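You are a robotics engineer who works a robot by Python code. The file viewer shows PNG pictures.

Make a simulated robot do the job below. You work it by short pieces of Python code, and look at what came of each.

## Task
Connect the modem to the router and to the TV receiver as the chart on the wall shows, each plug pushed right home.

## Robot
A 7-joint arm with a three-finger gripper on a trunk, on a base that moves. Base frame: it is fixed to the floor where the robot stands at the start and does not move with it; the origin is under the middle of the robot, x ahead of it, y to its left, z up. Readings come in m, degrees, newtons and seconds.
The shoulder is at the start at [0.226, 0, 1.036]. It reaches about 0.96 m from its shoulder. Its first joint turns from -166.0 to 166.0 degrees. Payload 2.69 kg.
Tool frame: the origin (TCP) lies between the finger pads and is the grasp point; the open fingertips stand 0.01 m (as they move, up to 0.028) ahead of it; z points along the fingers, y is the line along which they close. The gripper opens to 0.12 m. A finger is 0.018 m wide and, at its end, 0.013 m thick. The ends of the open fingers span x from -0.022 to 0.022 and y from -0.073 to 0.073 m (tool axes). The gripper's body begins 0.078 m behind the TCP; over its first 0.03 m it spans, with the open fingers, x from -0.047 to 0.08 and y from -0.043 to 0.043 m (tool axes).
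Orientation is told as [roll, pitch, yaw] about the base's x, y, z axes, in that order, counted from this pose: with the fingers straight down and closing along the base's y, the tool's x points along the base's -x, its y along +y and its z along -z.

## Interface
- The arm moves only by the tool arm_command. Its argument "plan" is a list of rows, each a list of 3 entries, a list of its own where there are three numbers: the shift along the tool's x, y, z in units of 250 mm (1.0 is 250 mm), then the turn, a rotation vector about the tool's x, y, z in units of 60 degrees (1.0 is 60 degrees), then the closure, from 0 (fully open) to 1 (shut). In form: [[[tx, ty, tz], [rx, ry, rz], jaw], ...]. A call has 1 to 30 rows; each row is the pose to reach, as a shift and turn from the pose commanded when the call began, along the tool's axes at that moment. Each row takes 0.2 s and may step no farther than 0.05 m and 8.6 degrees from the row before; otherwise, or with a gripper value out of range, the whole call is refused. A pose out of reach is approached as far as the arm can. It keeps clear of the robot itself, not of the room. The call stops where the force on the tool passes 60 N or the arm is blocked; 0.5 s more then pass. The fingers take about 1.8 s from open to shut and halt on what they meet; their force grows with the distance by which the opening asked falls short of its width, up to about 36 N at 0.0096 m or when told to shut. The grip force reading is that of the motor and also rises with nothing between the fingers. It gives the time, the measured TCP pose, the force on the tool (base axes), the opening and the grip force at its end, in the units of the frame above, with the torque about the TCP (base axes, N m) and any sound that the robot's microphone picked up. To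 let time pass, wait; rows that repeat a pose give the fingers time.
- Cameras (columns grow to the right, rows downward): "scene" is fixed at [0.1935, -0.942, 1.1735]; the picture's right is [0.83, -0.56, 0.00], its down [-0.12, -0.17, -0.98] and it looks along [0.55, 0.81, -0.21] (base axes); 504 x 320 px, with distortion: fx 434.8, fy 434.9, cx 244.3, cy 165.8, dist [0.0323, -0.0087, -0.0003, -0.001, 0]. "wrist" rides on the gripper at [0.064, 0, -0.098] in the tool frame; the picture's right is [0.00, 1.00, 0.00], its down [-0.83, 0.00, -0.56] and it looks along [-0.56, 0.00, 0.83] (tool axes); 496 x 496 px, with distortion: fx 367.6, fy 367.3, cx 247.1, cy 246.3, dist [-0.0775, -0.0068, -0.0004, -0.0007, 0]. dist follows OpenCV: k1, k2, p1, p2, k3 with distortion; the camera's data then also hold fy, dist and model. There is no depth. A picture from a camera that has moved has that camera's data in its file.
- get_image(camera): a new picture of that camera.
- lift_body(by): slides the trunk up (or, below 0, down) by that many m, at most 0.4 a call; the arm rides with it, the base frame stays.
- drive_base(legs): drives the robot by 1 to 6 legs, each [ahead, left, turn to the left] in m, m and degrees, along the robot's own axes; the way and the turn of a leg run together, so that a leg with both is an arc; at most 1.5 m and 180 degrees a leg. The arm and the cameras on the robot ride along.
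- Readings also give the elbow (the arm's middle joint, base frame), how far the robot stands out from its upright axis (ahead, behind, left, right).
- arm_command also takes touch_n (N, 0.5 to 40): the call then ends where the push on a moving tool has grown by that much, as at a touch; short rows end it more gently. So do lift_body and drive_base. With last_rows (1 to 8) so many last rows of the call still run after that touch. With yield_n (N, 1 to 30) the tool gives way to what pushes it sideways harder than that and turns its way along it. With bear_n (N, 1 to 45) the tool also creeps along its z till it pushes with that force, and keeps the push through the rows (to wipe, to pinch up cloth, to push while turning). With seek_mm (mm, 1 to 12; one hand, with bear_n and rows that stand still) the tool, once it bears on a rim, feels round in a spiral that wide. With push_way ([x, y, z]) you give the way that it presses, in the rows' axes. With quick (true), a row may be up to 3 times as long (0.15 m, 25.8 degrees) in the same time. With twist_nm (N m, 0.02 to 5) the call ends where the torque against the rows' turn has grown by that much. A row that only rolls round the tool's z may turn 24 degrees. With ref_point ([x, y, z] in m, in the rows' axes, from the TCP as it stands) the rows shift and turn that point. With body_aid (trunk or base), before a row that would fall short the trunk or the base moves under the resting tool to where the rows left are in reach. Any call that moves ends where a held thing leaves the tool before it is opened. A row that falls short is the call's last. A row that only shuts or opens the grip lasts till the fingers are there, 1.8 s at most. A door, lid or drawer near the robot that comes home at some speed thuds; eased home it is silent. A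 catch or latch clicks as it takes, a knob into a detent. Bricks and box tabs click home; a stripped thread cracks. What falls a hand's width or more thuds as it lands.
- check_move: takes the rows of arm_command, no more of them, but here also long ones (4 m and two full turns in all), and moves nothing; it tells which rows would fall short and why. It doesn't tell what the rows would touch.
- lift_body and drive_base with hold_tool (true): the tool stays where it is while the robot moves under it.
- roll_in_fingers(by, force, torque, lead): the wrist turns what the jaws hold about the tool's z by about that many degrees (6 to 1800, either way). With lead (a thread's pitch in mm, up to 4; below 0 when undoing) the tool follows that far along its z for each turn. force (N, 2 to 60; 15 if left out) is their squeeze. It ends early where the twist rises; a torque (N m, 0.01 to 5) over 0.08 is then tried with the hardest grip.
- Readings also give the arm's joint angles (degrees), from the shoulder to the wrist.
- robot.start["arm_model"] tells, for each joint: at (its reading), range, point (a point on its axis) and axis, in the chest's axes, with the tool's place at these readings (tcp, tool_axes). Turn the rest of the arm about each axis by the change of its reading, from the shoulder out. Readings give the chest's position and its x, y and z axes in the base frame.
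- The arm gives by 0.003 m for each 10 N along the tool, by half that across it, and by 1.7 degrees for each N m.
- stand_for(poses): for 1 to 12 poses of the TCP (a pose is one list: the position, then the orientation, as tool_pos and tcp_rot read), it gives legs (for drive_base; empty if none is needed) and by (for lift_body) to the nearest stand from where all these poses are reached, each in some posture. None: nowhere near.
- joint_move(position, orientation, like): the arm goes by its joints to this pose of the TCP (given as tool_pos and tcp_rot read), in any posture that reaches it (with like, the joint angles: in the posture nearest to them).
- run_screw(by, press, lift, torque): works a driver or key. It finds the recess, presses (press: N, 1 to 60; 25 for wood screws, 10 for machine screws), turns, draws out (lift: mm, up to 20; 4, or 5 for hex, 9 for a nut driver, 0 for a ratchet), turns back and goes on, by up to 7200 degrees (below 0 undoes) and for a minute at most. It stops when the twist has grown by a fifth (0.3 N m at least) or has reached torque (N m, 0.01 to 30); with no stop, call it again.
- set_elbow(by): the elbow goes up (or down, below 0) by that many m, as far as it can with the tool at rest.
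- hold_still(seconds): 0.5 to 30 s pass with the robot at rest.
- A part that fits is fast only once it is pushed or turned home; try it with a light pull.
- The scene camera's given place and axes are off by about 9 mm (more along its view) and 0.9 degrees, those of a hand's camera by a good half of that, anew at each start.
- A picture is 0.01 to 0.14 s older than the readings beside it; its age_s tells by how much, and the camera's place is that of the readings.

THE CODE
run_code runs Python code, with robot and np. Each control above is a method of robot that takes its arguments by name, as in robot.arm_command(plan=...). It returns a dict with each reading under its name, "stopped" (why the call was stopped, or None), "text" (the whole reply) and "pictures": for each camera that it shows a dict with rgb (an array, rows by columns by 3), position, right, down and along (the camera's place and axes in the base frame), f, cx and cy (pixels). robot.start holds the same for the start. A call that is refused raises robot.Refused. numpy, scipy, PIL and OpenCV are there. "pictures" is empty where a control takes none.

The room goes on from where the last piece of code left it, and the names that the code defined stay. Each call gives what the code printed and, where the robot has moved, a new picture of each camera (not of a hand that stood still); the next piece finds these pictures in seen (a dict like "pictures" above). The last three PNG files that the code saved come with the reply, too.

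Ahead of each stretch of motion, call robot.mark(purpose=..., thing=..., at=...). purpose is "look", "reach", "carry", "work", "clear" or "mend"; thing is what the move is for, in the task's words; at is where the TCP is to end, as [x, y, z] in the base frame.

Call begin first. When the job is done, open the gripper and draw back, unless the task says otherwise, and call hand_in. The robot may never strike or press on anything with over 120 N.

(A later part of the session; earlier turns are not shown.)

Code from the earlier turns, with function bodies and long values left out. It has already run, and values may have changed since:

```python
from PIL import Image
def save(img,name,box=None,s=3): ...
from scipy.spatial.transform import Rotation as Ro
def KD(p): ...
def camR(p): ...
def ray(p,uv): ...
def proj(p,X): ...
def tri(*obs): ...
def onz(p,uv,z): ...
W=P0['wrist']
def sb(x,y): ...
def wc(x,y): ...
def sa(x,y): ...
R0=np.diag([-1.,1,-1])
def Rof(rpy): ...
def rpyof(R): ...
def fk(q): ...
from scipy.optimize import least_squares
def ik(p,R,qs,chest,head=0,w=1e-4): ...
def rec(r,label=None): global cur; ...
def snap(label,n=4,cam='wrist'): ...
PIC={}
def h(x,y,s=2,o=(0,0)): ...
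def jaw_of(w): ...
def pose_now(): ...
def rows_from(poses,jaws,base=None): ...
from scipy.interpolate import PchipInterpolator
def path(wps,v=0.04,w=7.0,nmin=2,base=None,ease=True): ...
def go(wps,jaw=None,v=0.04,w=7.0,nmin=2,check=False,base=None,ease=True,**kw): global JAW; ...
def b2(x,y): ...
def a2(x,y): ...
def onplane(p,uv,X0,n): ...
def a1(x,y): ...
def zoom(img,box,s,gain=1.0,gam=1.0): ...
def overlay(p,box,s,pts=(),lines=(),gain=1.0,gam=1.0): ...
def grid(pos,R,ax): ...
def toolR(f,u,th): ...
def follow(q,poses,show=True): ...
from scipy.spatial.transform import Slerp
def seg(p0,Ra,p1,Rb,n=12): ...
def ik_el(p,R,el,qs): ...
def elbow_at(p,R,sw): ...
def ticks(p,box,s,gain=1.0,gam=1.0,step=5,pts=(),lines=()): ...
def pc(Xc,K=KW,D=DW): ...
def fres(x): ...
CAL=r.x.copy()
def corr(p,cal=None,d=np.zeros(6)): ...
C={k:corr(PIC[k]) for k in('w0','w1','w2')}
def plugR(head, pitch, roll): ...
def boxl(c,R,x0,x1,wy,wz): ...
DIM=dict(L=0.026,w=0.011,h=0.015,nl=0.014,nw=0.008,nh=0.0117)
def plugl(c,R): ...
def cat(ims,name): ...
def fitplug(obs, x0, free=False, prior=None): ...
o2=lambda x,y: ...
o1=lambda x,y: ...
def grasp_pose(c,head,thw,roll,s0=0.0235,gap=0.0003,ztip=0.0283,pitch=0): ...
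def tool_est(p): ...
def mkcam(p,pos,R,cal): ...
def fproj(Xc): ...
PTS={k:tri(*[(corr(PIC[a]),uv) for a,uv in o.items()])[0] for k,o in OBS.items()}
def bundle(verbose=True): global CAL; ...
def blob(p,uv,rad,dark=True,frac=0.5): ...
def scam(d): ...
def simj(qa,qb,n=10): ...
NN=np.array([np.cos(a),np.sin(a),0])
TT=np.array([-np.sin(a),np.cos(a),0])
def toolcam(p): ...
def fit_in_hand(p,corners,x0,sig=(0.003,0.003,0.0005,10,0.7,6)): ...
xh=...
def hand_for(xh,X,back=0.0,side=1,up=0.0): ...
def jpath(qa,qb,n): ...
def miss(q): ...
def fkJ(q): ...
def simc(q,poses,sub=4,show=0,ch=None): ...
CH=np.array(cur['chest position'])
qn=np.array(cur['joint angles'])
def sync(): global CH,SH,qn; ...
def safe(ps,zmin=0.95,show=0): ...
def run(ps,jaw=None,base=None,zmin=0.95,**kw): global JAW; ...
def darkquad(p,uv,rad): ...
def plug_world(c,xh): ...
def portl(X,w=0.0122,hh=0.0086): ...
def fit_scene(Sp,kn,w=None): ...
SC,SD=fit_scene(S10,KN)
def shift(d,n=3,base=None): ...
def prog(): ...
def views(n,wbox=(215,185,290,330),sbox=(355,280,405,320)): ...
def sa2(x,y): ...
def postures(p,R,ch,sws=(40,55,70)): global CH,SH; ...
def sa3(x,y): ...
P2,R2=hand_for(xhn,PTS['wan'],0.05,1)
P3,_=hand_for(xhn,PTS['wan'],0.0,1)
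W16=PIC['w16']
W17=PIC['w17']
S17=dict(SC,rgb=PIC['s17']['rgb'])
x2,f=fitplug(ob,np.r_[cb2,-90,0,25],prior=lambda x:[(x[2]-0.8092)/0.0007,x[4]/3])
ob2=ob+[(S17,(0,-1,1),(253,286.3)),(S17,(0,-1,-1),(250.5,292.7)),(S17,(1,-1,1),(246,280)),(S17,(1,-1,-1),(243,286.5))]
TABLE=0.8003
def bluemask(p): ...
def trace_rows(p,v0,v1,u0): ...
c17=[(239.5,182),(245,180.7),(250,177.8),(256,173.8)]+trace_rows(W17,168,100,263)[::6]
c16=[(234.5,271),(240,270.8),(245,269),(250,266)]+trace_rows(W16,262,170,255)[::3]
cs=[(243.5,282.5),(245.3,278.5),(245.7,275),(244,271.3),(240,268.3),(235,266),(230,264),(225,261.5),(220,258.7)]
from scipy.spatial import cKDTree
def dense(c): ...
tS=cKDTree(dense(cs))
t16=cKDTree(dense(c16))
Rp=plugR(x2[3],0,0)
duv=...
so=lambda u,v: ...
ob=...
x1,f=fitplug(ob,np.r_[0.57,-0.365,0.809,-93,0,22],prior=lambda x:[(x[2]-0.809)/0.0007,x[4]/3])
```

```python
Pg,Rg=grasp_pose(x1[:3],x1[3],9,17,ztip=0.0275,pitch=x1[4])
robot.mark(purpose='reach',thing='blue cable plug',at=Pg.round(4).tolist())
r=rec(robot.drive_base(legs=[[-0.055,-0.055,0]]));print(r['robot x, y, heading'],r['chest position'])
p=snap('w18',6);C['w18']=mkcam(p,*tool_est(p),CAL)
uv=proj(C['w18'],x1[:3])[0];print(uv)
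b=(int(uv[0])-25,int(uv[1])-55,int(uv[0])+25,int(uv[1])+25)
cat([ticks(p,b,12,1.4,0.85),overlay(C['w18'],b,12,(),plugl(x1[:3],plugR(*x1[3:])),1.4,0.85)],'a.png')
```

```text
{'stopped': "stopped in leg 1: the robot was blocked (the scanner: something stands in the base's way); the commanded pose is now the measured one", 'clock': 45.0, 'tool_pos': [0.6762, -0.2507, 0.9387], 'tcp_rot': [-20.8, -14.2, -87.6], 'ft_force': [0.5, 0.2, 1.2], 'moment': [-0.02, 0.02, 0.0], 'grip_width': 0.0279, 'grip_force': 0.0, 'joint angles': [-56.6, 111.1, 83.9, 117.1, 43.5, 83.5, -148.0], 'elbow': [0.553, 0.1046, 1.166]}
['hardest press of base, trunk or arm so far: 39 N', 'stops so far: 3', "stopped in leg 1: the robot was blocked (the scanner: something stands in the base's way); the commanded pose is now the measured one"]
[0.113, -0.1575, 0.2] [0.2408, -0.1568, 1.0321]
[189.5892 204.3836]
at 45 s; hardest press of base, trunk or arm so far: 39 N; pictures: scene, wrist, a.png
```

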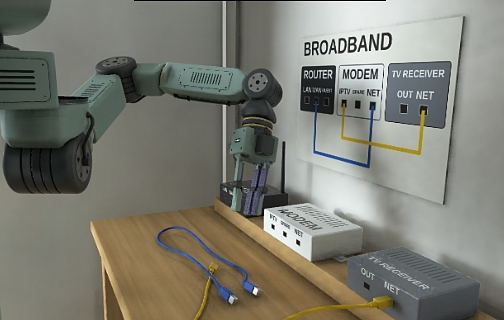

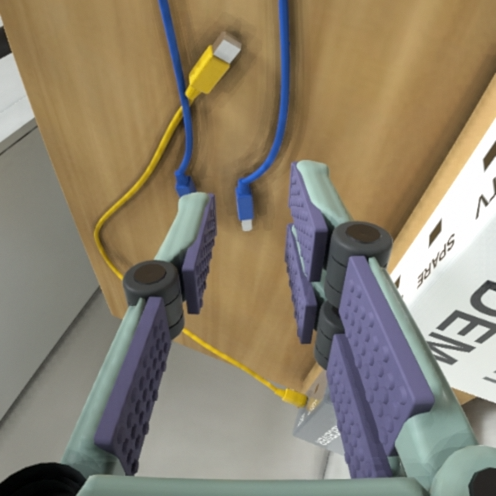

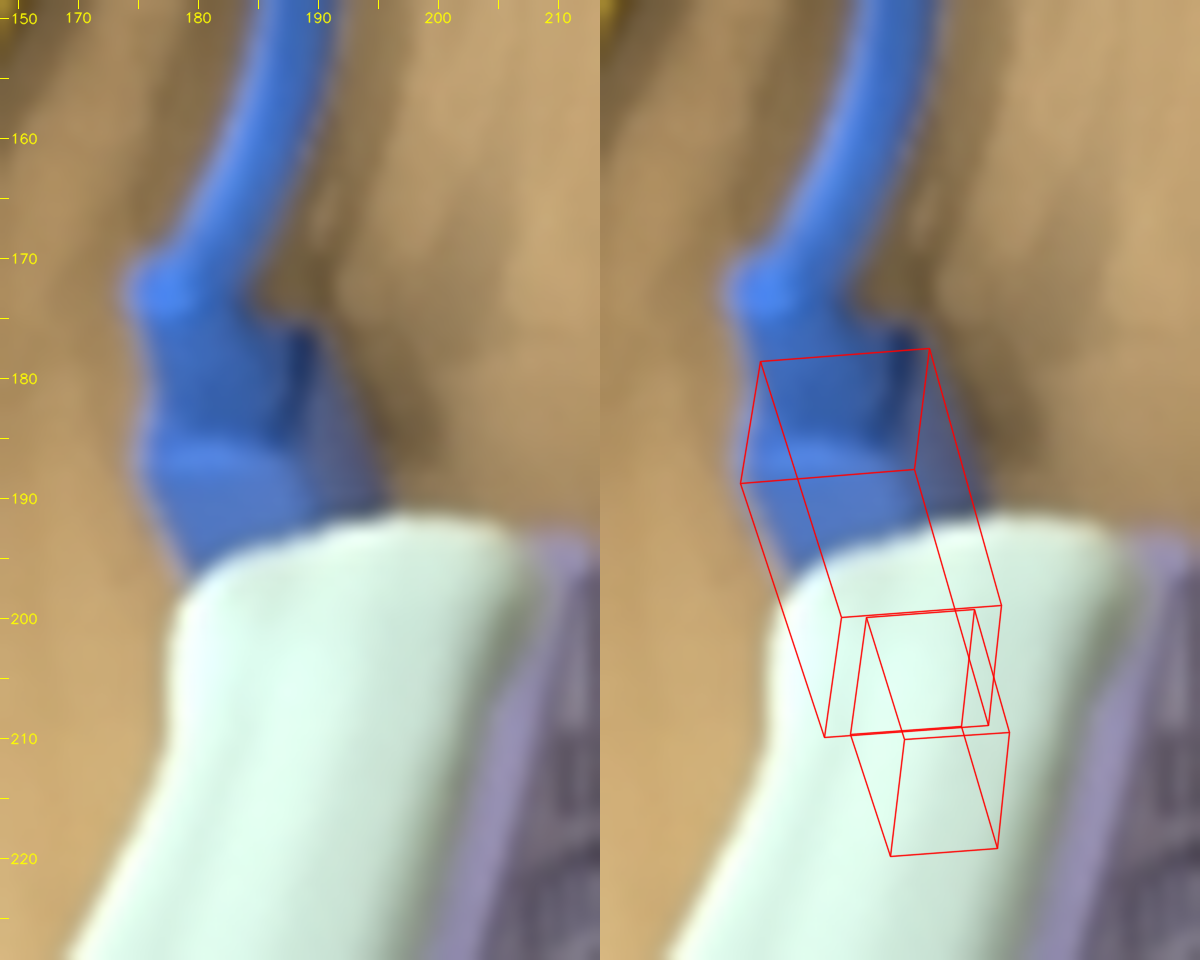

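```python
sync();pos,R=pose_now()
for rho,th,hd in((17,9,-90),(20,9,-90),(17,9,-94)):
    Pg,Rg=grasp_pose(x1[:3],hd,th,rho,ztip=0.0275,pitch=x1[4]);up=Pg+[0,0,0.08]
    ps_=seg(pos,R,Pg-Rg[:,2]*0.03,Rg,4)+[(Pg,Rg)]+seg(Pg,Rg,up,Rg,2)+seg(up,Rg,P2+[0,0,0.04],R2,16)+[(P2,R2),(P3,R2)]
    o=simc(qn,ps_);print(o[4][0].round(0),o[6][0].round(0),o[-1][0].round(0),max(a[3] for a in o))
    print(robot.check_move(plan=rows_from(ps_,[0.8]*len(ps_)))['text'])
```

```text
[ -42.  117.   97.  136.   55.   59. -172.] [ -47.  120.   83.  133.   44.   68. -170.] [ -86.   82.  104.   83.    9.   87. -165.] 2.1836800511849555e-12
every row is in reach
[ -42.  113.   97.  134.   54.   62. -171.] [ -46.  117.   84.  131.   43.   71. -170.] [ -86.   81.  103.   83.   10.   87. -166.] 2.197315324799224e-12
every row is in reach
[ -41.  114.   96.  135.   56.   62. -169.] [ -45.  118.   83.  132.   45.   71. -168.] [ -86.   81.  103.   83.   10.   87. -165.] 2.196321675352162e-12
every row is in reach
at 45 s; hardest press of base, trunk or arm so far: 39 N; pictures: scene, wrist
```

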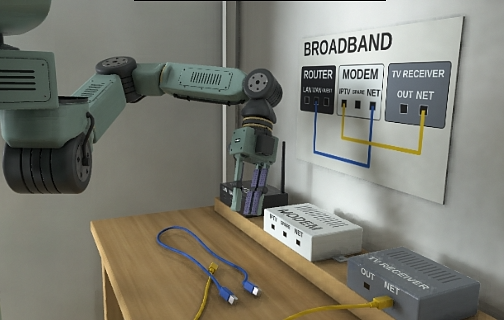

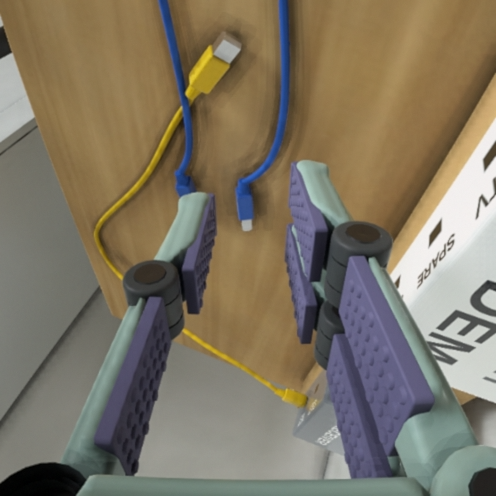

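```python
Pg,Rg=grasp_pose(x1[:3],-91,9,18,ztip=0.0275,pitch=x1[4])
base=(C['w18']['tp'],C['w18']['tR'])
robot.mark(purpose='reach',thing='blue cable plug',at=Pg.round(4).tolist())
r=run(path([(Pg-Rg[:,2]*0.03,rpyof(Rg))],v=0.028,w=4,base=base),jaw=jaw_of(0.0215),base=base)
p=snap('w19',6);C['w19']=mkcam(p,*tool_est(p),CAL)
b=(218,155,288,270)
cat([ticks(p,b,9,1.4,0.85),overlay(C['w19'],b,9,(),plugl(x1[:3],plugR(*x1[3:])),1.4,0.85)],'a.png')
```

```text
min elbow z 1.167, max elbow x,y 0.600 0.101, min wrist z 1.083, err 0.0000 margins [108.   9.  55.  14. 112.  34.   3.] end [ -44.  115.   92.  133.   52.   65. -169.]
{'stopped': None, 'clock': 46.5, 'tool_pos': [0.5834, -0.3355, 0.8629], 'tcp_rot': [-18.0, -8.4, -88.5], 'ft_force': [-0.8, 0.9, 0.8], 'moment': [0.02, 0.02, -0.01], 'grip_width': 0.0209, 'grip_force': 0.0, 'joint angles': [-43.2, 115.6, 91.9, 133.2, 51.7, 65.2, -169.0], 'elbow': [0.6025, 0.0407, 1.1896]}
["joints allow a turn about the tool's z of: [360.0, -10.0]", 'hardest press of base, trunk or arm so far: 39 N', 'stops so far: 3']
at 47 s; hardest press of base, trunk or arm so far: 39 N; pictures: scene, wrist, a.png
```

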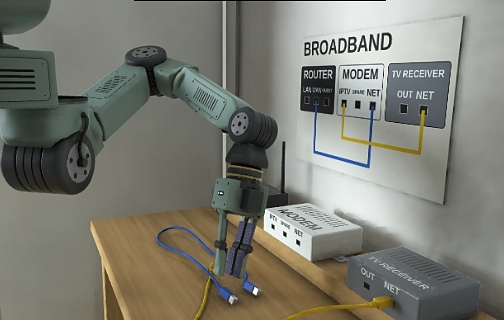

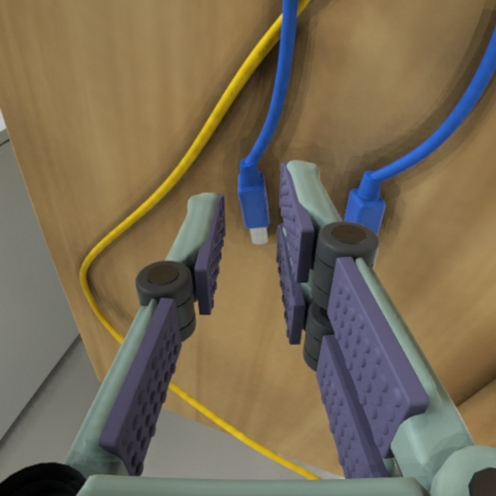

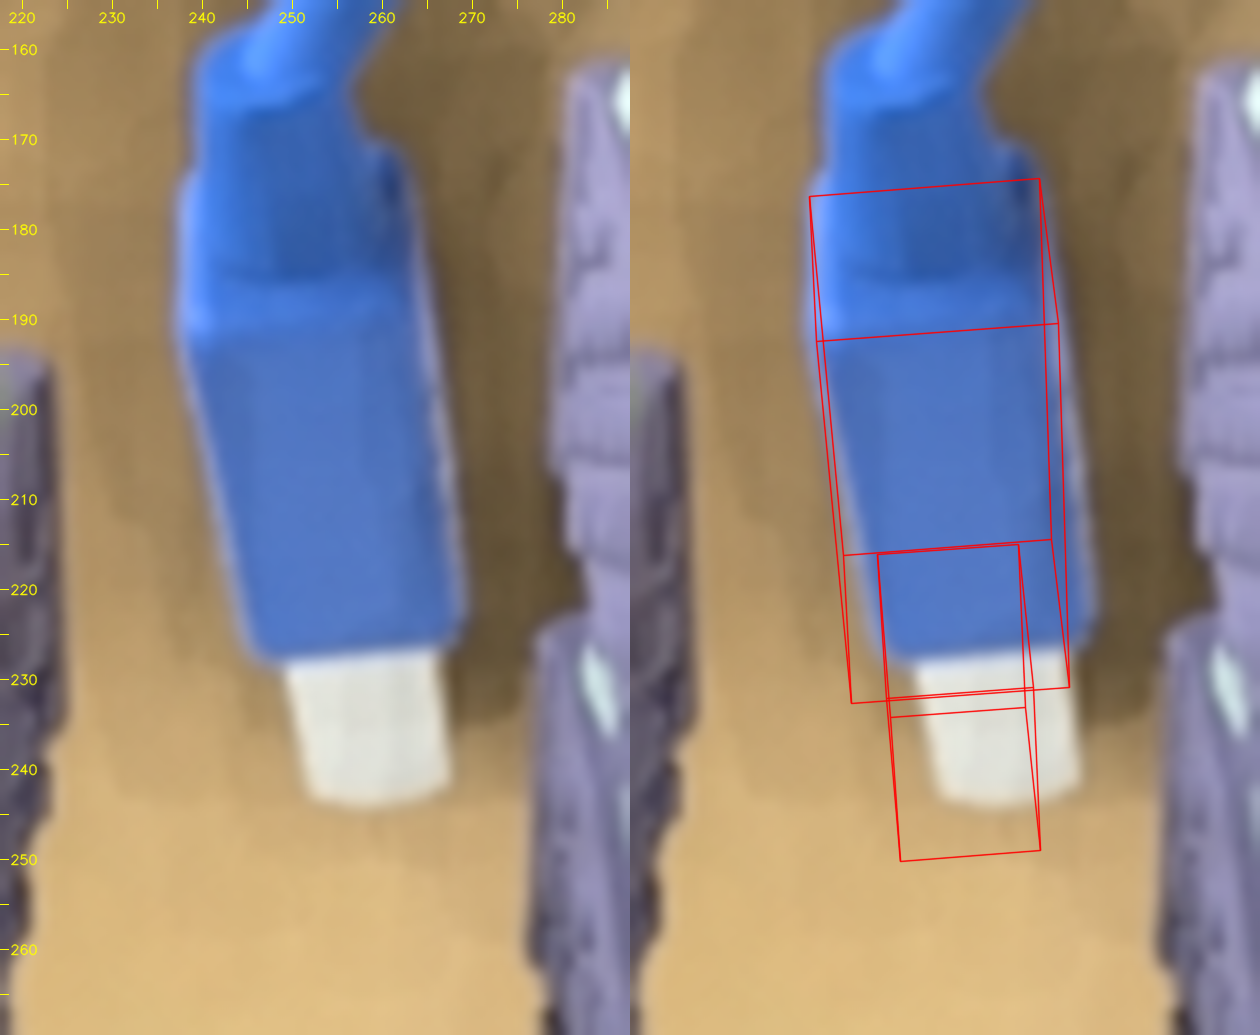

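```python
NT=(0.0113,0,0.0052)  # nose tip, top centre, as seen on the yellow plug
cy=toolcam(PIC['w5']);print(proj(cy,xh[:3]+plugR(*xh[3:])@np.array(NT)),'should be about (249,285.7)')
def fitplug2(obs,x0,prior=None,sig=0.0012):
    # each picture may be shifted a little
    cams=[];[cams.append(p) for p,_,_ in obs if not any(p is c_ for c_ in cams)]
    def f(x):
        R=plugR(*x[3:6]);out=[]
        for p,loc,uv in obs:
            i=[p is c_ for c_ in cams].index(True)
            X=np.array([-DIM['L']*loc[0],loc[1]*DIM['w']/2,loc[2]*DIM['h']/2]) if len(loc)==3 else np.array(loc[:3])
            out+=list((proj(p,x[:3]+R@X+(x[3+3*i:6+3*i] if i else 0))[0]-uv)/0.6)
        out+=list(x[6:]/sig)
        if prior: out+=list(prior(x))
        return np.array(out)
    r=least_squares(f,np.r_[x0,np.zeros(3*len(cams)-3)],x_scale=[1e-3]*3+[1]*3+[1e-3]*(3*len(cams)-3));print(r.x,r.fun.round(1));return r.x[:6]
c=C['w19']
ob19=[(c,(0,-1,1),(245.3,229)),(c,(0,1,1),(269.3,226.3)),(c,(1,-1,1),(237.3,193)),(c,(1,1,1),(264.3,189.5)),(c,(1,-1,-1),(238,173.5)),(c,(1,1,-1),(262.5,169.8)),(c,NT+(0,),(259.8,244.3))]
x1=fitplug2(ob19+ob,x1,prior=lambda x:[(x[2]-0.8095)/0.001])
cat([overlay(c,b,9,(),plugl(x1[:3],plugR(*x1[3:])),1.4,0.85),overlay(S17,(212,278,244,308),20,(),plugl(x1[:3],plugR(*x1[3:])),1.3,0.9)],'a.png')
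```

```text
[[249.4513 283.3221]] should be about (249,285.7)
[  0.5689  -0.3643   0.8092 -86.2037  -9.279   18.7509   0.0008  -0.0008
  -0.0001  -0.0003  -0.0002  -0.0007] [-0.2  1.6  0.3  1.8  0.  -2.   0.2 -1.4 -1.2  1.2  0.9  2.2 -0.  -3.1
 -0.9  0.5  0.2  0.3  0.4 -1.  -0.   0.9  0.4 -0.3 -0.7 -0.2 -0.6 -1.1
  0.1 -0.2  0.9  0.2  0.6 -0.7 -0.1 -0.3 -0.1 -0.6 -0.3]
at 47 s; hardest press of base, trunk or arm so far: 39 N; pictures: a.png
```

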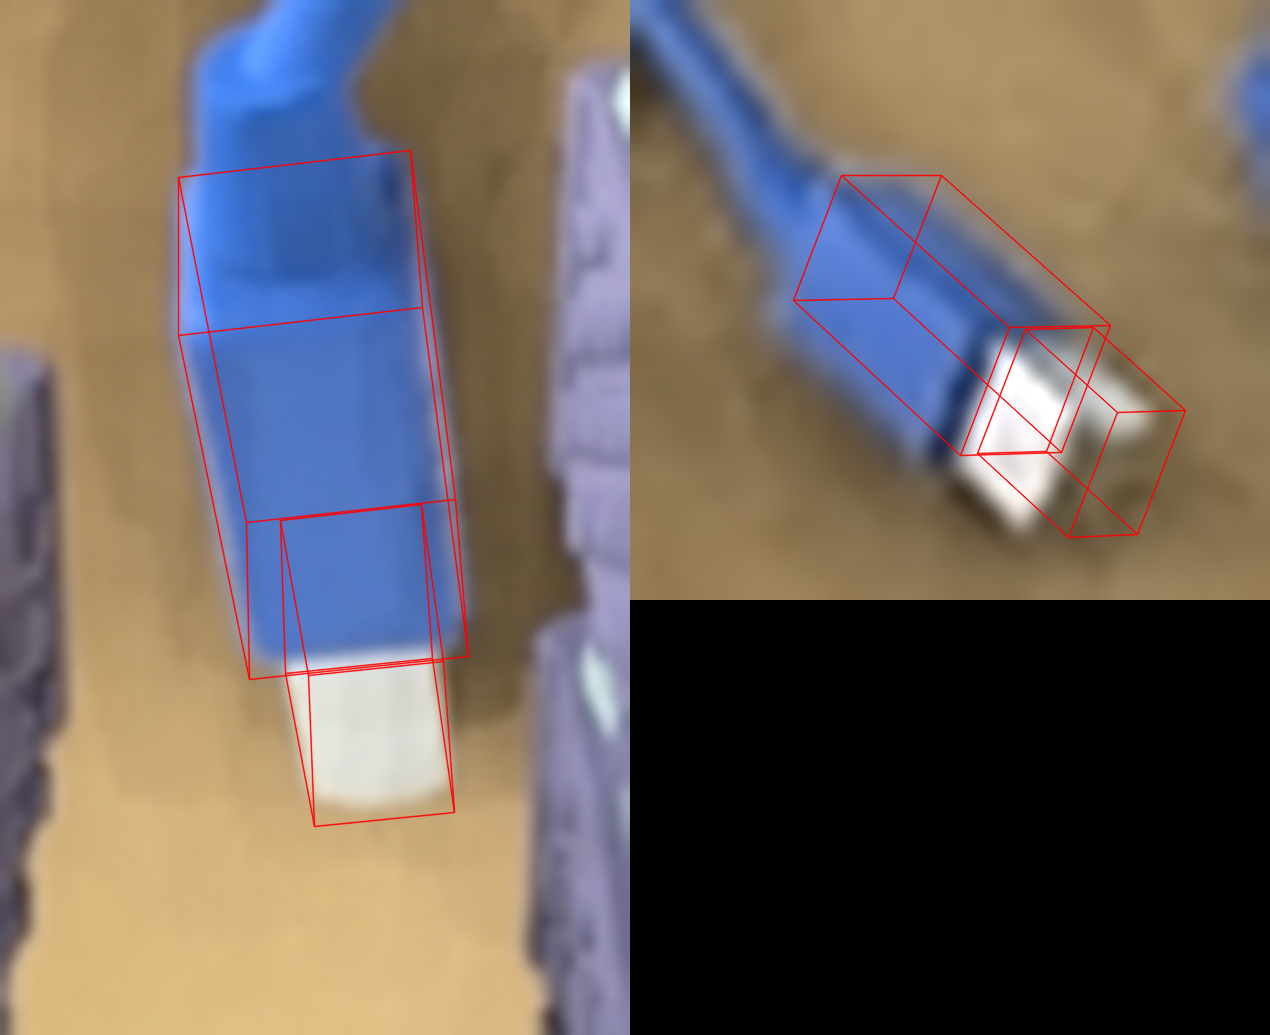

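```python
def in_tool(c,x):
    Rp=plugR(*x[3:]);Rh=R0@c['tR'].T@Rp;e=Ro.from_matrix(Rh).as_euler('ZYX',degrees=True)
    return np.r_[R0@c['tR'].T@(x[:3]-c['tp']),e[0],-e[1],-e[2]]
print(in_tool(c,x1))
base=(c['tp'],c['tR']);Rg=Ro.from_euler('z',1,degrees=True).as_matrix()@c['tR']
Pg=x1[:3]-Rg@np.array([-0.0237,0.001,0.0315])
print(Pg,[round((Pg+Rg@[a,b_,0.0275])[2]-TABLE,4) for a,b_ in[(0.022,0.0105),(0.022,0.018),(-0.022,0.0105),(0.009,-0.0105)]])
mid=Pg-Rg[:,2]*0.012
ps_=[(base[0]+(mid-base[0])*0.5,Rg),(mid,Rg)]+[(Pg-Rg[:,2]*d,Rg) for d in(0.008,0.005,0.003,0.0015,0)]
r=run(ps_,base=base,touch_n=3)
p=snap('w20',6);C['w20']=mkcam(p,*tool_est(p),CAL);print(in_tool(C['w20'],x1))
b=(218,175,288,295)
cat([ticks(p,b,8,1.4,0.85),overlay(C['w20'],b,8,(),plugl(x1[:3],plugR(*x1[3:])),1.4,0.85)],'a.png')
```

```text
[  0.0202   0.0028  -0.0592   7.8456 -16.0317  -0.3237]
[ 0.5764 -0.3361  0.8357] [np.float64(0.0031), np.float64(0.0008), np.float64(0.0095), np.float64(0.0114)]
min elbow z 1.182, max elbow x,y 0.609 0.041, min wrist z 1.057, err 0.0000 margins [121.   9.  51.  12. 108.  51.   0.] end [ -42.  115.   96.  135.   56.   61. -172.]
{'stopped': "stopped in row 7: the force on the tool changed by as much as was asked; the commanded pose now lies on the row's line, as far along as the tool got", 'clock': 49.0, 'tool_pos': [0.5778, -0.3365, 0.8362], 'tcp_rot': [-18.0, -8.5, -87.4], 'ft_force': [0.0, 0.3, -0.5], 'moment': [0.01, 0.04, -0.01], 'grip_width': 0.0209, 'grip_force': 0.0, 'joint angles': [-41.9, 114.9, 96.5, 135.0, 55.5, 60.9, -171.2], 'elbow': [0.6088, 0.0379, 1.1831]}
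["joints allow a turn about the tool's z of: [360.0, 0.0]", 'hardest press of base, trunk or arm so far: 39 N', 'stops so far: 3', "stopped in row 7: the force on the tool changed by as much as was asked; the commanded pose now lies on the row's line, as far along as the tool got"]
[  0.0237  -0.0006  -0.0319   6.8192 -16.4881  -0.2769]
at 49 s; hardest press of base, trunk or arm so far: 39 N; pictures: scene, wrist, a.png
```

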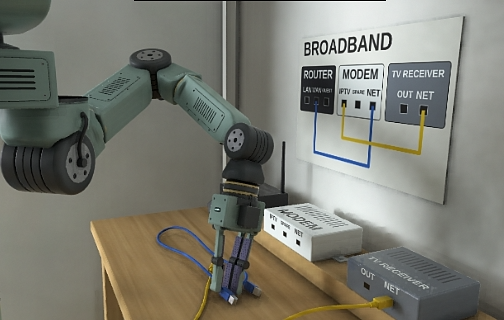

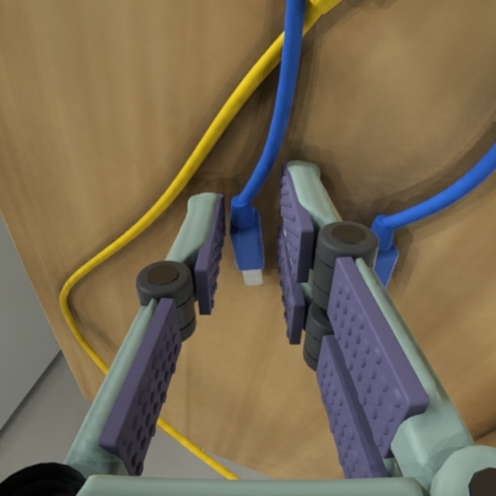

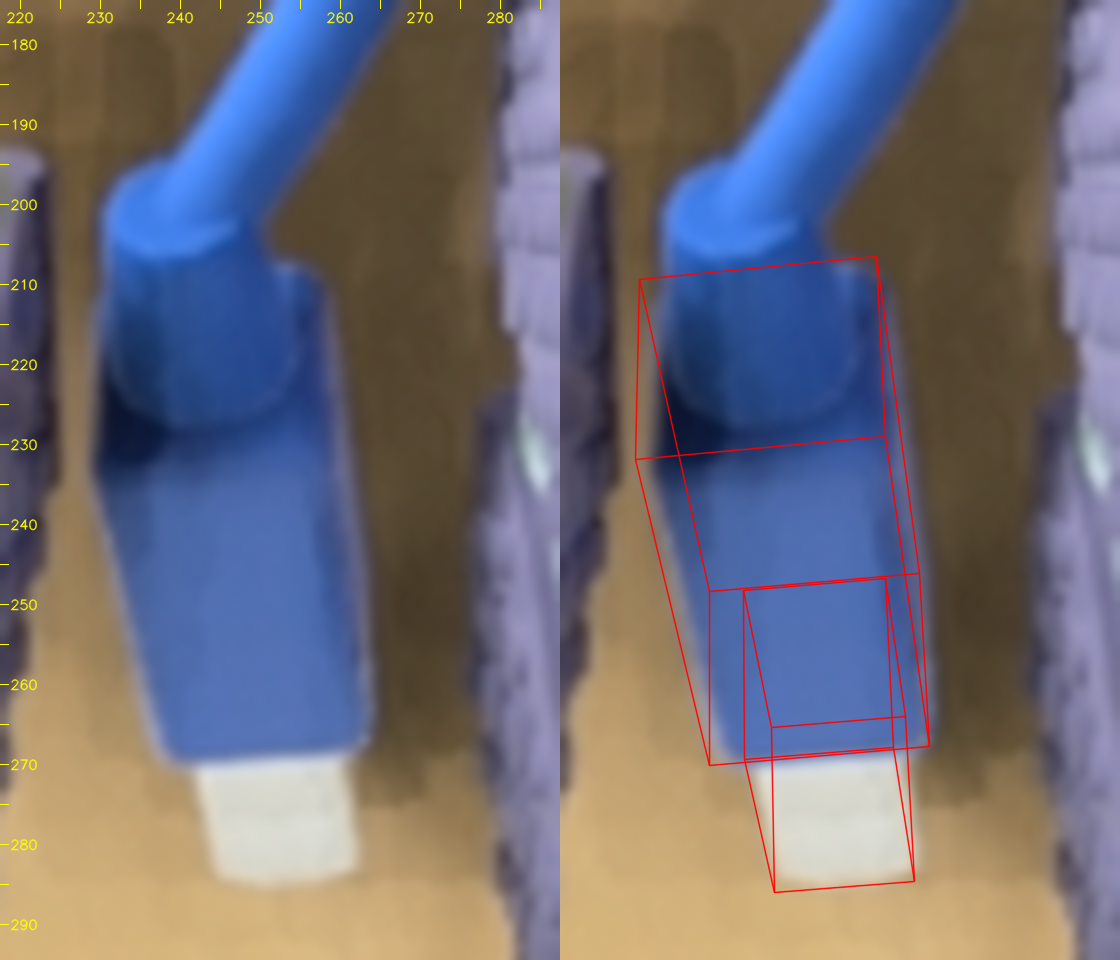

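```python
JAW=1.0
r=rec(robot.arm_command(plan=[[[0,0,0],[0,0,0],1.0]]))
p=snap('w21',6);s=snap('s21',8,'scene')
cat([ticks(p,b,8,1.6,0.8),ticks(s,(208,272,258,312),14,1.3,0.9)],'a.png')
```

```text
{'stopped': None, 'clock': 50.0, 'tool_pos': [0.578, -0.3364, 0.8361], 'tcp_rot': [-18.0, -8.5, -87.5], 'ft_force': [1.0, -0.6, 0.5], 'moment': [-0.04, 0.0, 0.0], 'grip_width': 0.0122, 'grip_force': 35.6, 'joint angles': [-41.9, 114.9, 96.5, 135.0, 55.5, 60.9, -171.2], 'elbow': [0.6088, 0.0379, 1.1831]}
['mean force: [-0.11, 0.01, 0.05]', "joints allow a turn about the tool's z of: [360.0, 0.0]", 'hardest press of base, trunk or arm so far: 39 N', 'stops so far: 3']
at 52 s; hardest press of base, trunk or arm so far: 39 N; pictures: scene, wrist, a.png
```

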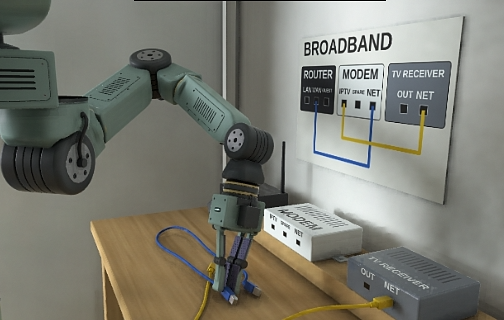

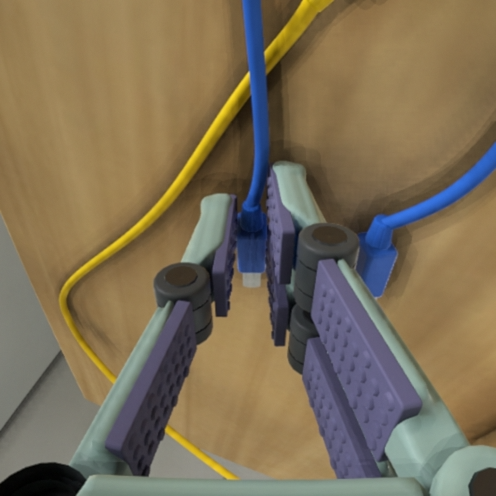

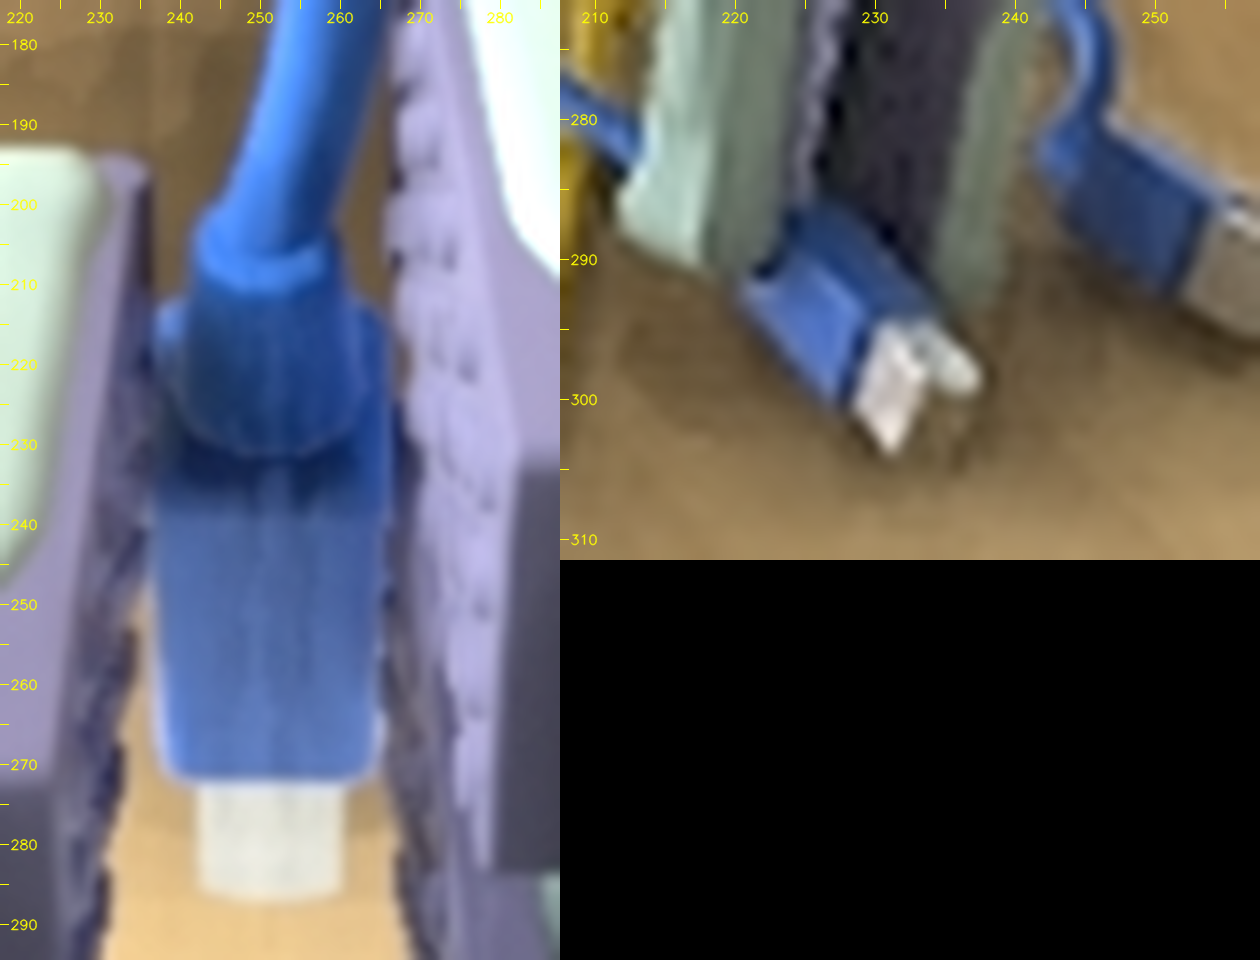

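```python
# centre-line landmarks of a plug, calibrated on the yellow one (whose pose in the hand was proved by the insertion)
def landmarks(xh_,feats,p):
    c_=toolcam(p);Rp=plugR(*xh_[3:]);out={}
    for k,(uv,ax,val) in feats.items():
        o,d=ray(c_,uv);ol=Rp.T@(o-xh_[:3]);dl=Rp.T@d;X=ol+dl*(val-ol[ax])/dl[ax];X[1]=0;out[k]=X
    return out
LM=landmarks(xh,dict(tip=((249,285.7),2,0.0055),front=((250,268.7),2,0.0062),back=((251.7,226),2,0.0066),low=((250,205),2,-0.0062),sr=((251.8,195),2,0.0),srb=((251,222),2,0.0045)),PIC['w5']);print(LM)
def fit_hand2(p,feats,x0,zsig=0.0007):
    c_=toolcam(p);x0=np.array(x0,float)
    def f(x):
        R=plugR(*x[3:]);return np.r_[np.concatenate([(proj(c_,x[:3]+R@LM[k])[0]-uv)/(1.0 if k in('back','low','sr') else 0.5) for k,uv in feats.items()]),(x[2]-x0[2])/zsig,(x[5]-x0[5])/3]
    r=least_squares(f,x0,x_scale=[1e-3]*3+[1]*3);print(r.x,r.fun.round(1));return r.x
xb=fit_hand2(PIC['w21'],dict(tip=(251.2,287.3),front=(251.3,272.3),back=(251.2,236.5),low=(251,211.5),sr=(251,204.5),srb=(251,231.5)),[0.024,0,-0.0319,0,-18,0])
P2,R2=hand_for(xb,PTS['wan'],0.055,1);print(P2,rpyof(R2))
pos,R=pose_now()
def spath(wp,n):
    # wp: list of (pos,R); smooth position spline, geodesic turn
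    Pn=np.array([w[0] for w in wp]);Rs=Ro.from_matrix([w[1] for w in wp])
    d=np.maximum(np.linalg.norm(np.diff(Pn,axis=0),axis=1)/0.04,np.degrees((Rs[1:]*Rs[:-1].inv()).magnitude())/7)+1e-6
    s=np.r_[0,np.cumsum(d)];u=np.linspace(0,1,n+1)[1:];u=(0.6*u+0.4*(3*u**2-2*u**3))*s[-1];u=np.minimum(u,s[-1])
    return list(zip(PchipInterpolator(s,Pn)(u),Slerp(s,Rs)(u).as_matrix()))
def steps(ps_,base=None):
    a=[base or pose_now()]+ps_
    print('max step',max(np.linalg.norm(a[i+1][0]-a[i][0]) for i in range(len(ps_))).round(3),max(np.degrees(Ro.from_matrix(a[i+1][1]@a[i][1].T).magnitude()) for i in range(len(ps_))).round(1))
sl=Slerp([0,1],Ro.from_matrix([R,R2]));Rm=lambda t:sl(t).as_matrix()
pm=np.array([0.675,-0.07,0.925])
ps_=spath([(pos,R),(pos+[0.012,0.01,0.05],Rm(0.04)),(np.array([0.63,-0.21,0.925]),Rm(0.38)),(pm,Rm(0.7))],15)
steps(ps_);safe(ps_+seg(pm,Rm(0.7),P2,R2,5),show=4)
print(proj(mkcam(W,pm,Rm(0.7),CAL),[PTS['wan'],PTS['lan']]))
```

```text
{'tip': array([0.0126, 0.    , 0.0055]), 'front': array([-0.0001,  0.    ,  0.0062]), 'back': array([-0.0254,  0.    ,  0.0066]), 'low': array([-0.0248,  0.    , -0.0062]), 'sr': array([-0.0348,  0.    ,  0.    ]), 'srb': array([-0.0255,  0.    ,  0.0045])}
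[  0.0254   0.0001  -0.0318   0.4606 -17.7325   0.2685] [ 0.1 -0.6 -0.2  0.8 -0.1 -0.8  0.   0.4 -0.   0.8  0.1 -0.4  0.2  0.1]
[0.7026 0.0092 0.8626] [-89.7443  -0.5423   8.7302]
max step 0.025 6.5
3 [ -56.  111.   87.  131.   42.   68. -166.] el [0.557 0.102 1.167] wr [ 0.689 -0.229  1.108] err 0.0
7 [ -76.  101.   88.  125.   32.   75. -160.] el [0.461 0.178 1.104] wr [ 0.722 -0.072  1.083] err 0.0
11 [ -88.   93.   93.  114.   24.   82. -158.] el [0.39  0.202 1.051] wr [0.728 0.074 1.027] err 0.0
15 [ -93.   88.   98.  104.   17.   86. -160.] el [0.356 0.205 1.015] wr [0.713 0.172 0.968] err 0.0
19 [ -99.   80.  106.   94.   10.   83. -165.] el [0.321 0.198 0.961] wr [0.667 0.242 0.864] err 0.0
min elbow z 0.961, max elbow x,y 0.597 0.205, min wrist z 0.864, err 0.0000 margins [ 65.   9.  41.  13. 113.  29.   2.] end [ -99.   80.  106.   94.   10.   83. -165.]
[[523.9378 480.6081]
 [571.9485 546.1981]]
at 52 s; hardest press of base, trunk or arm so far: 39 N; pictures: none, as the robot has not moved
```

```python
pm=np.array([0.682,-0.012,0.905])
ps_=spath([(pos,R),(pos+[0.012,0.01,0.05],Rm(0.04)),(np.array([0.635,-0.18,0.93]),Rm(0.45)),(pm,Rm(0.86))],18)
steps(ps_);print(proj(mkcam(W,pm,Rm(0.86),CAL),[PTS['wan'],PTS['lan']]))
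robot.mark(purpose='carry',thing='blue cable plug to router WAN',at=P2.round(4).tolist())
r=run(ps_,zmin=0.96)
p=snap('w22',6);s=snap('s22',8,'scene');Image.fromarray(zoom(s['rgb'],(60,120,300,320),5,1.3,0.9)).save('a.png')
```

```text
max step 0.026 6.6
[[356.0437 387.9016]
 [389.3536 477.4047]]
min elbow z 0.999, max elbow x,y 0.597 0.206, min wrist z 0.936, err 0.0000 margins [ 67.   9.  47.  13. 113.  28.   2.] end [ -97.   85.  100.   99.   13.   87. -162.]
{'stopped': None, 'clock': 56.4, 'tool_pos': [0.6796, -0.0106, 0.9033], 'tcp_rot': [-82.3, -8.5, -2.6], 'ft_force': [1.1, 0.7, -0.6], 'moment': [-0.02, 0.0, 0.02], 'grip_width': 0.0122, 'grip_force': 35.6, 'joint angles': [-95.8, 90.4, 105.4, 98.5, 8.9, 86.6, -156.3], 'elbow': [0.3372, 0.2036, 1.0305]}
["joints allow a turn about the tool's z of: [360.0, -40.0]", 'hardest press of base, trunk or arm so far: 39 N', 'stops so far: 3']
at 58 s; hardest press of base, trunk or arm so far: 39 N; pictures: scene, wrist, a.png
```

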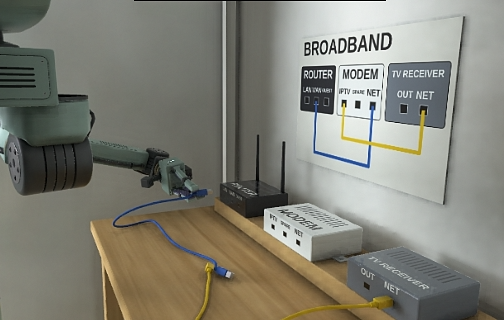

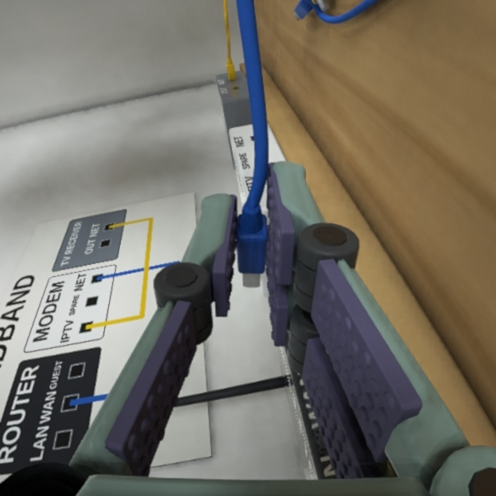

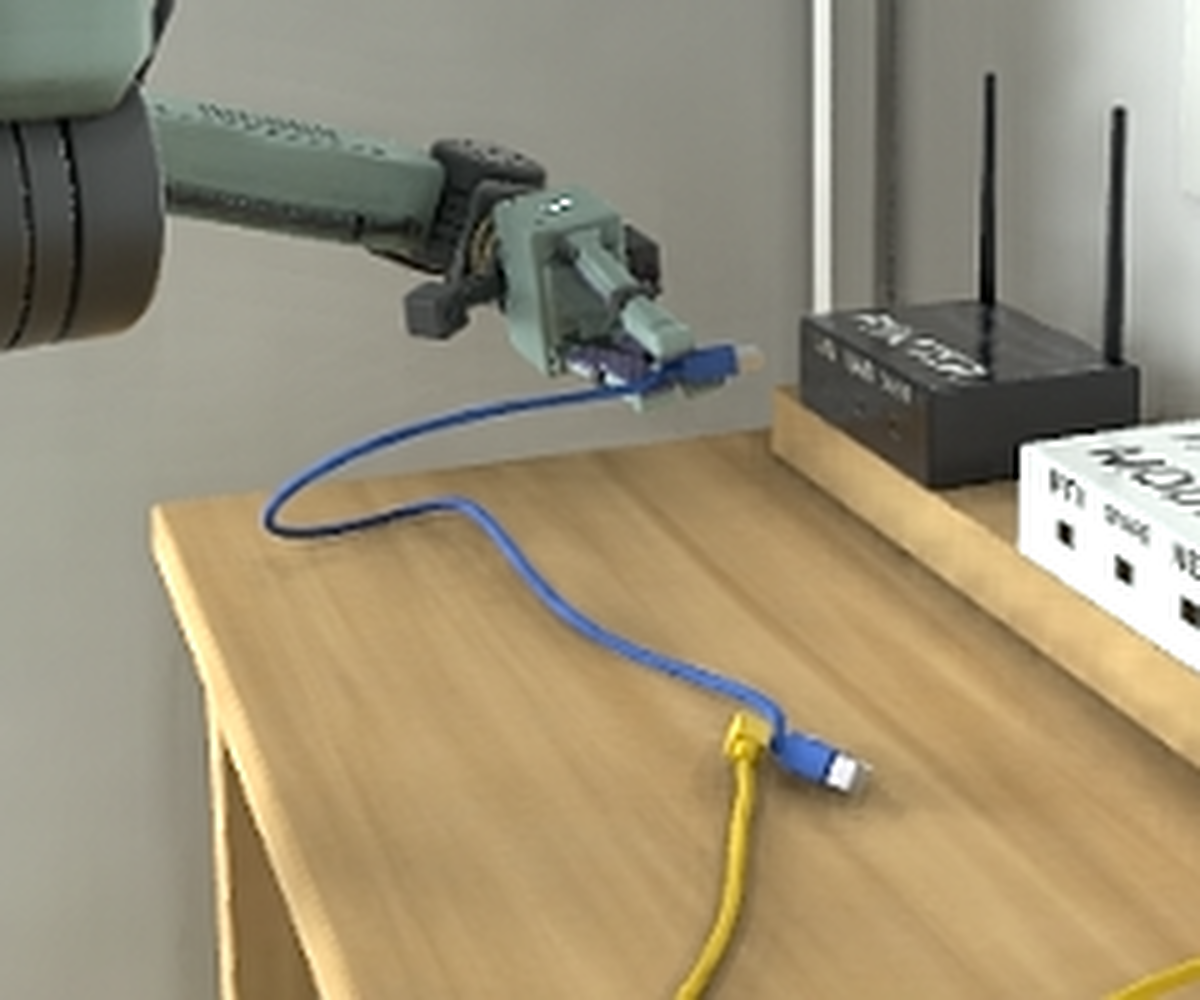

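```python
c=C['w22']=mkcam(p,*tool_est(p),CAL);base=(c['tp'],c['tR'])
ps_=spath([base,(P2,R2)],5);steps(ps_,base)
r=run(ps_,base=base,zmin=0.96)
p=snap('w23',6);s=snap('s23',8,'scene');c=C['w23']=mkcam(p,*tool_est(p),CAL)
cw,Rw=plug_world(c,xb)
cat([ticks(c,(205,190,300,440),4,1.8,0.8,lines=plugl(cw,Rw)+portl(PTS['wan'])+portl(PTS['lan'])),ticks(dict(SC,rgb=s['rgb']),(180,170,260,220),10,1.6,0.8,lines=plugl(cw,Rw)+portl(PTS['wan']))],'a.png')
```

```text
max step 0.012 3.7
min elbow z 0.990, max elbow x,y 0.337 0.205, min wrist z 0.864, err 0.0000 margins [ 67.  34.  37.  49. 156.  29.  13.] end [ -97.   85.  110.   94.    5.   82. -159.]
{'stopped': None, 'clock': 63.2, 'tool_pos': [0.7018, 0.0096, 0.8632], 'tcp_rot': [-90.1, -0.4, 8.8], 'ft_force': [0.9, -0.1, -1.2], 'moment': [-0.05, -0.04, 0.02], 'grip_width': 0.0122, 'grip_force': 35.8, 'joint angles': [-97.0, 84.5, 110.7, 94.0, 4.4, 82.4, -159.3], 'elbow': [0.3303, 0.1993, 0.9894]}
["joints allow a turn about the tool's z of: [360.0, -40.0]", 'hardest press of base, trunk or arm so far: 39 N', 'stops so far: 3']
at 65 s; hardest press of base, trunk or arm so far: 39 N; pictures: scene, wrist, a.png
```

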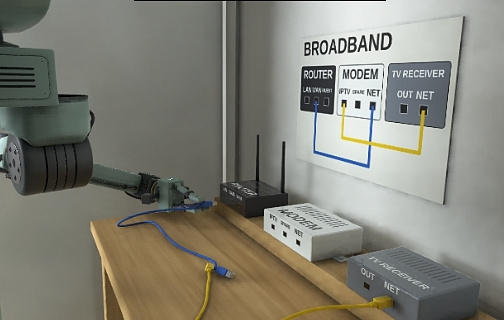

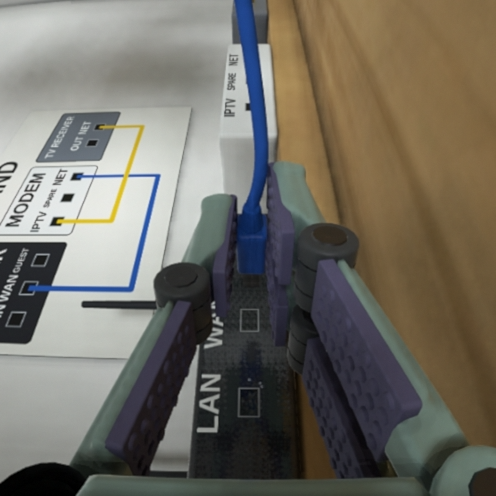

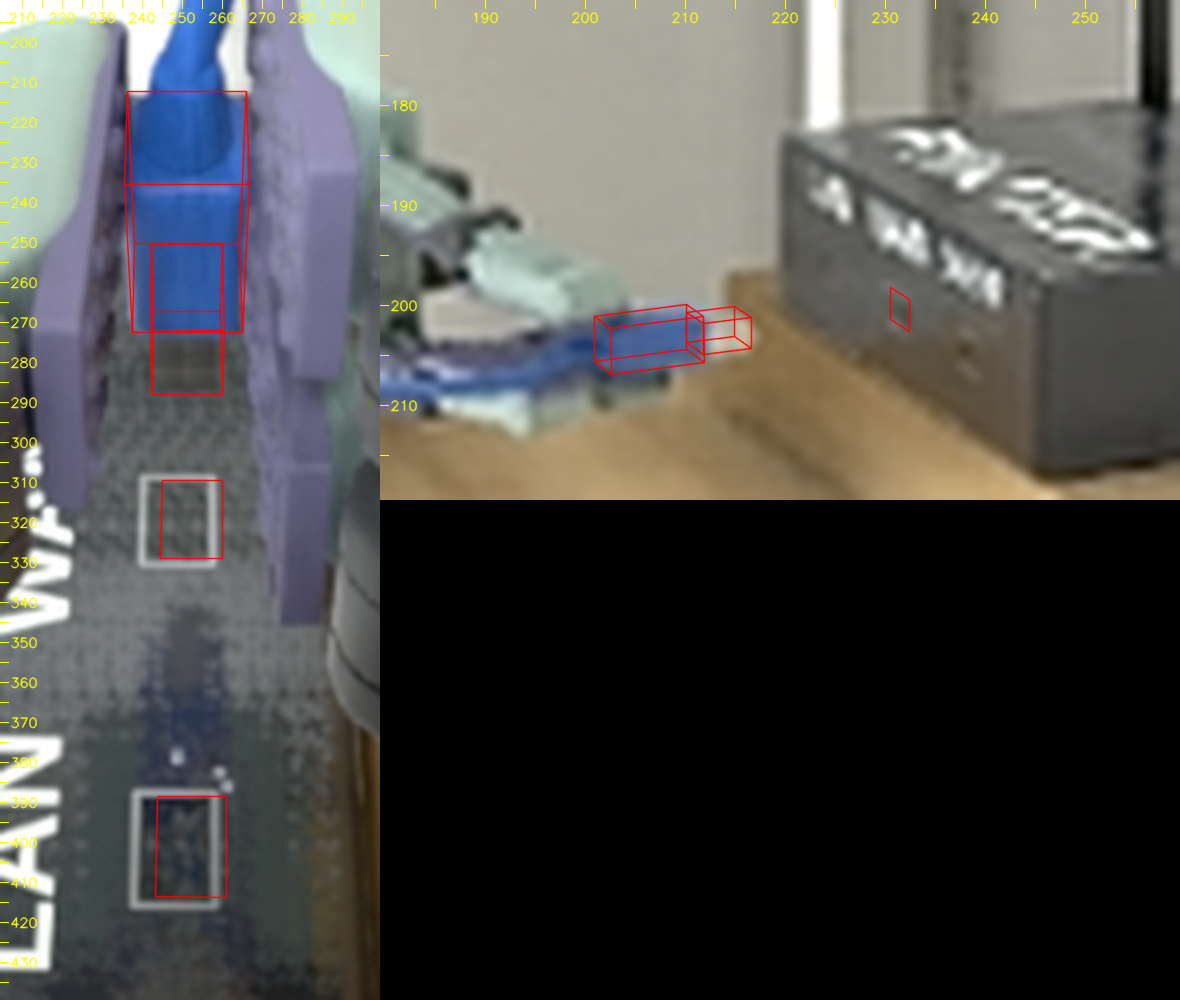

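```python
def outline(p,uv,ru,rv):
    g=p['rgb'].mean(2);u0,v0=int(round(uv[0])),int(round(uv[1]))
    def pk(pr,o):
        i=int(np.argmax(pr));i=min(max(i,1),len(pr)-2);a,b_,c_=pr[i-1:i+2];return o+i+0.5*(a-c_)/(a-2*b_+c_)
    row=g[v0-4:v0+5].mean(0);col=g[:,u0-4:u0+5].mean(1)
    l=pk(row[u0-ru:u0-3],u0-ru);r_=pk(row[u0+4:u0+ru+1],u0+4);t=pk(col[v0-rv:v0-4],v0-rv);b_=pk(col[v0+5:v0+rv+1],v0+5)
    return ((l+r_)/2,(t+b_)/2),(r_-l,b_-t)
uw,sw_=outline(c,(249,319),13,16);ul,sl_=outline(c,(248,402),14,19);print(uw,sw_,ul,sl_)
rr=least_squares(lambda d:np.r_[(proj(c,PTS['wan']+d)[0]-uw)/0.3,(proj(c,PTS['lan']+d)[0]-ul)/0.4,d/0.0012],np.zeros(3),x_scale=1e-3);print(rr.x,rr.fun.round(1))
d=PTS['wan']+rr.x-cw;print('port from plug',d@NN,d@TT,d[2]);print(Rw)
base=(c['tp'],c['tR']);dd=d-NN*0.0172
robot.mark(purpose='work',thing='blue cable plug into router WAN',at=(base[0]+d).round(4).tolist())
r=run(shift(dd,4,base),base=base)
p=snap('w24',6);s=snap('s24',6,'scene');c=C['w24']=mkcam(p,*tool_est(p),CAL);cw,Rw=plug_world(c,xb)
cat([ticks(p,(222,235,280,325),10,1.9,0.75),ticks(s,(208,186,245,214),18,1.7,0.8)],'a.png')
```

```text
(np.float64(248.9110142356385), np.float64(319.818884093825)) (np.float64(17.637401859746916), np.float64(21.855298068128093)) (np.float64(248.1839416110239), np.float64(401.8776512935608)) (np.float64(20.044701624769345), np.float64(28.168497441364423))
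[0.     0.0005 0.002 ] [-0.   0.1  0.3 -0.2  0.   0.4  1.6]
port from plug 0.05640436134644657 8.80650609306613e-05 0.0013758818154961938
[[ 0.988  -0.0014  0.1547]
 [-0.1547 -0.0071  0.9879]
 [-0.0003 -1.     -0.0072]]
min elbow z 0.986, max elbow x,y 0.365 0.202, min wrist z 0.863, err 0.0000 margins [ 68.  40.  37.  54. 160.  33.  12.] end [ -92.   84.  109.   89.    3.   82. -160.]
{'stopped': None, 'clock': 66.4, 'tool_pos': [0.7426, 0.0024, 0.861], 'tcp_rot': [-90.1, -0.4, 8.8], 'ft_force': [1.0, -0.6, -0.9], 'moment': [0.01, -0.02, 0.04], 'grip_width': 0.0122, 'grip_force': 36.4, 'joint angles': [-91.1, 83.6, 109.4, 89.1, 3.3, 81.5, -160.0], 'elbow': [0.3655, 0.2037, 0.9857]}
["joints allow a turn about the tool's z of: [360.0, -40.0]", 'hardest press of base, trunk or arm so far: 39 N', 'stops so far: 3']
at 68 s; hardest press of base, trunk or arm so far: 39 N; pictures: scene, wrist, a.png
```

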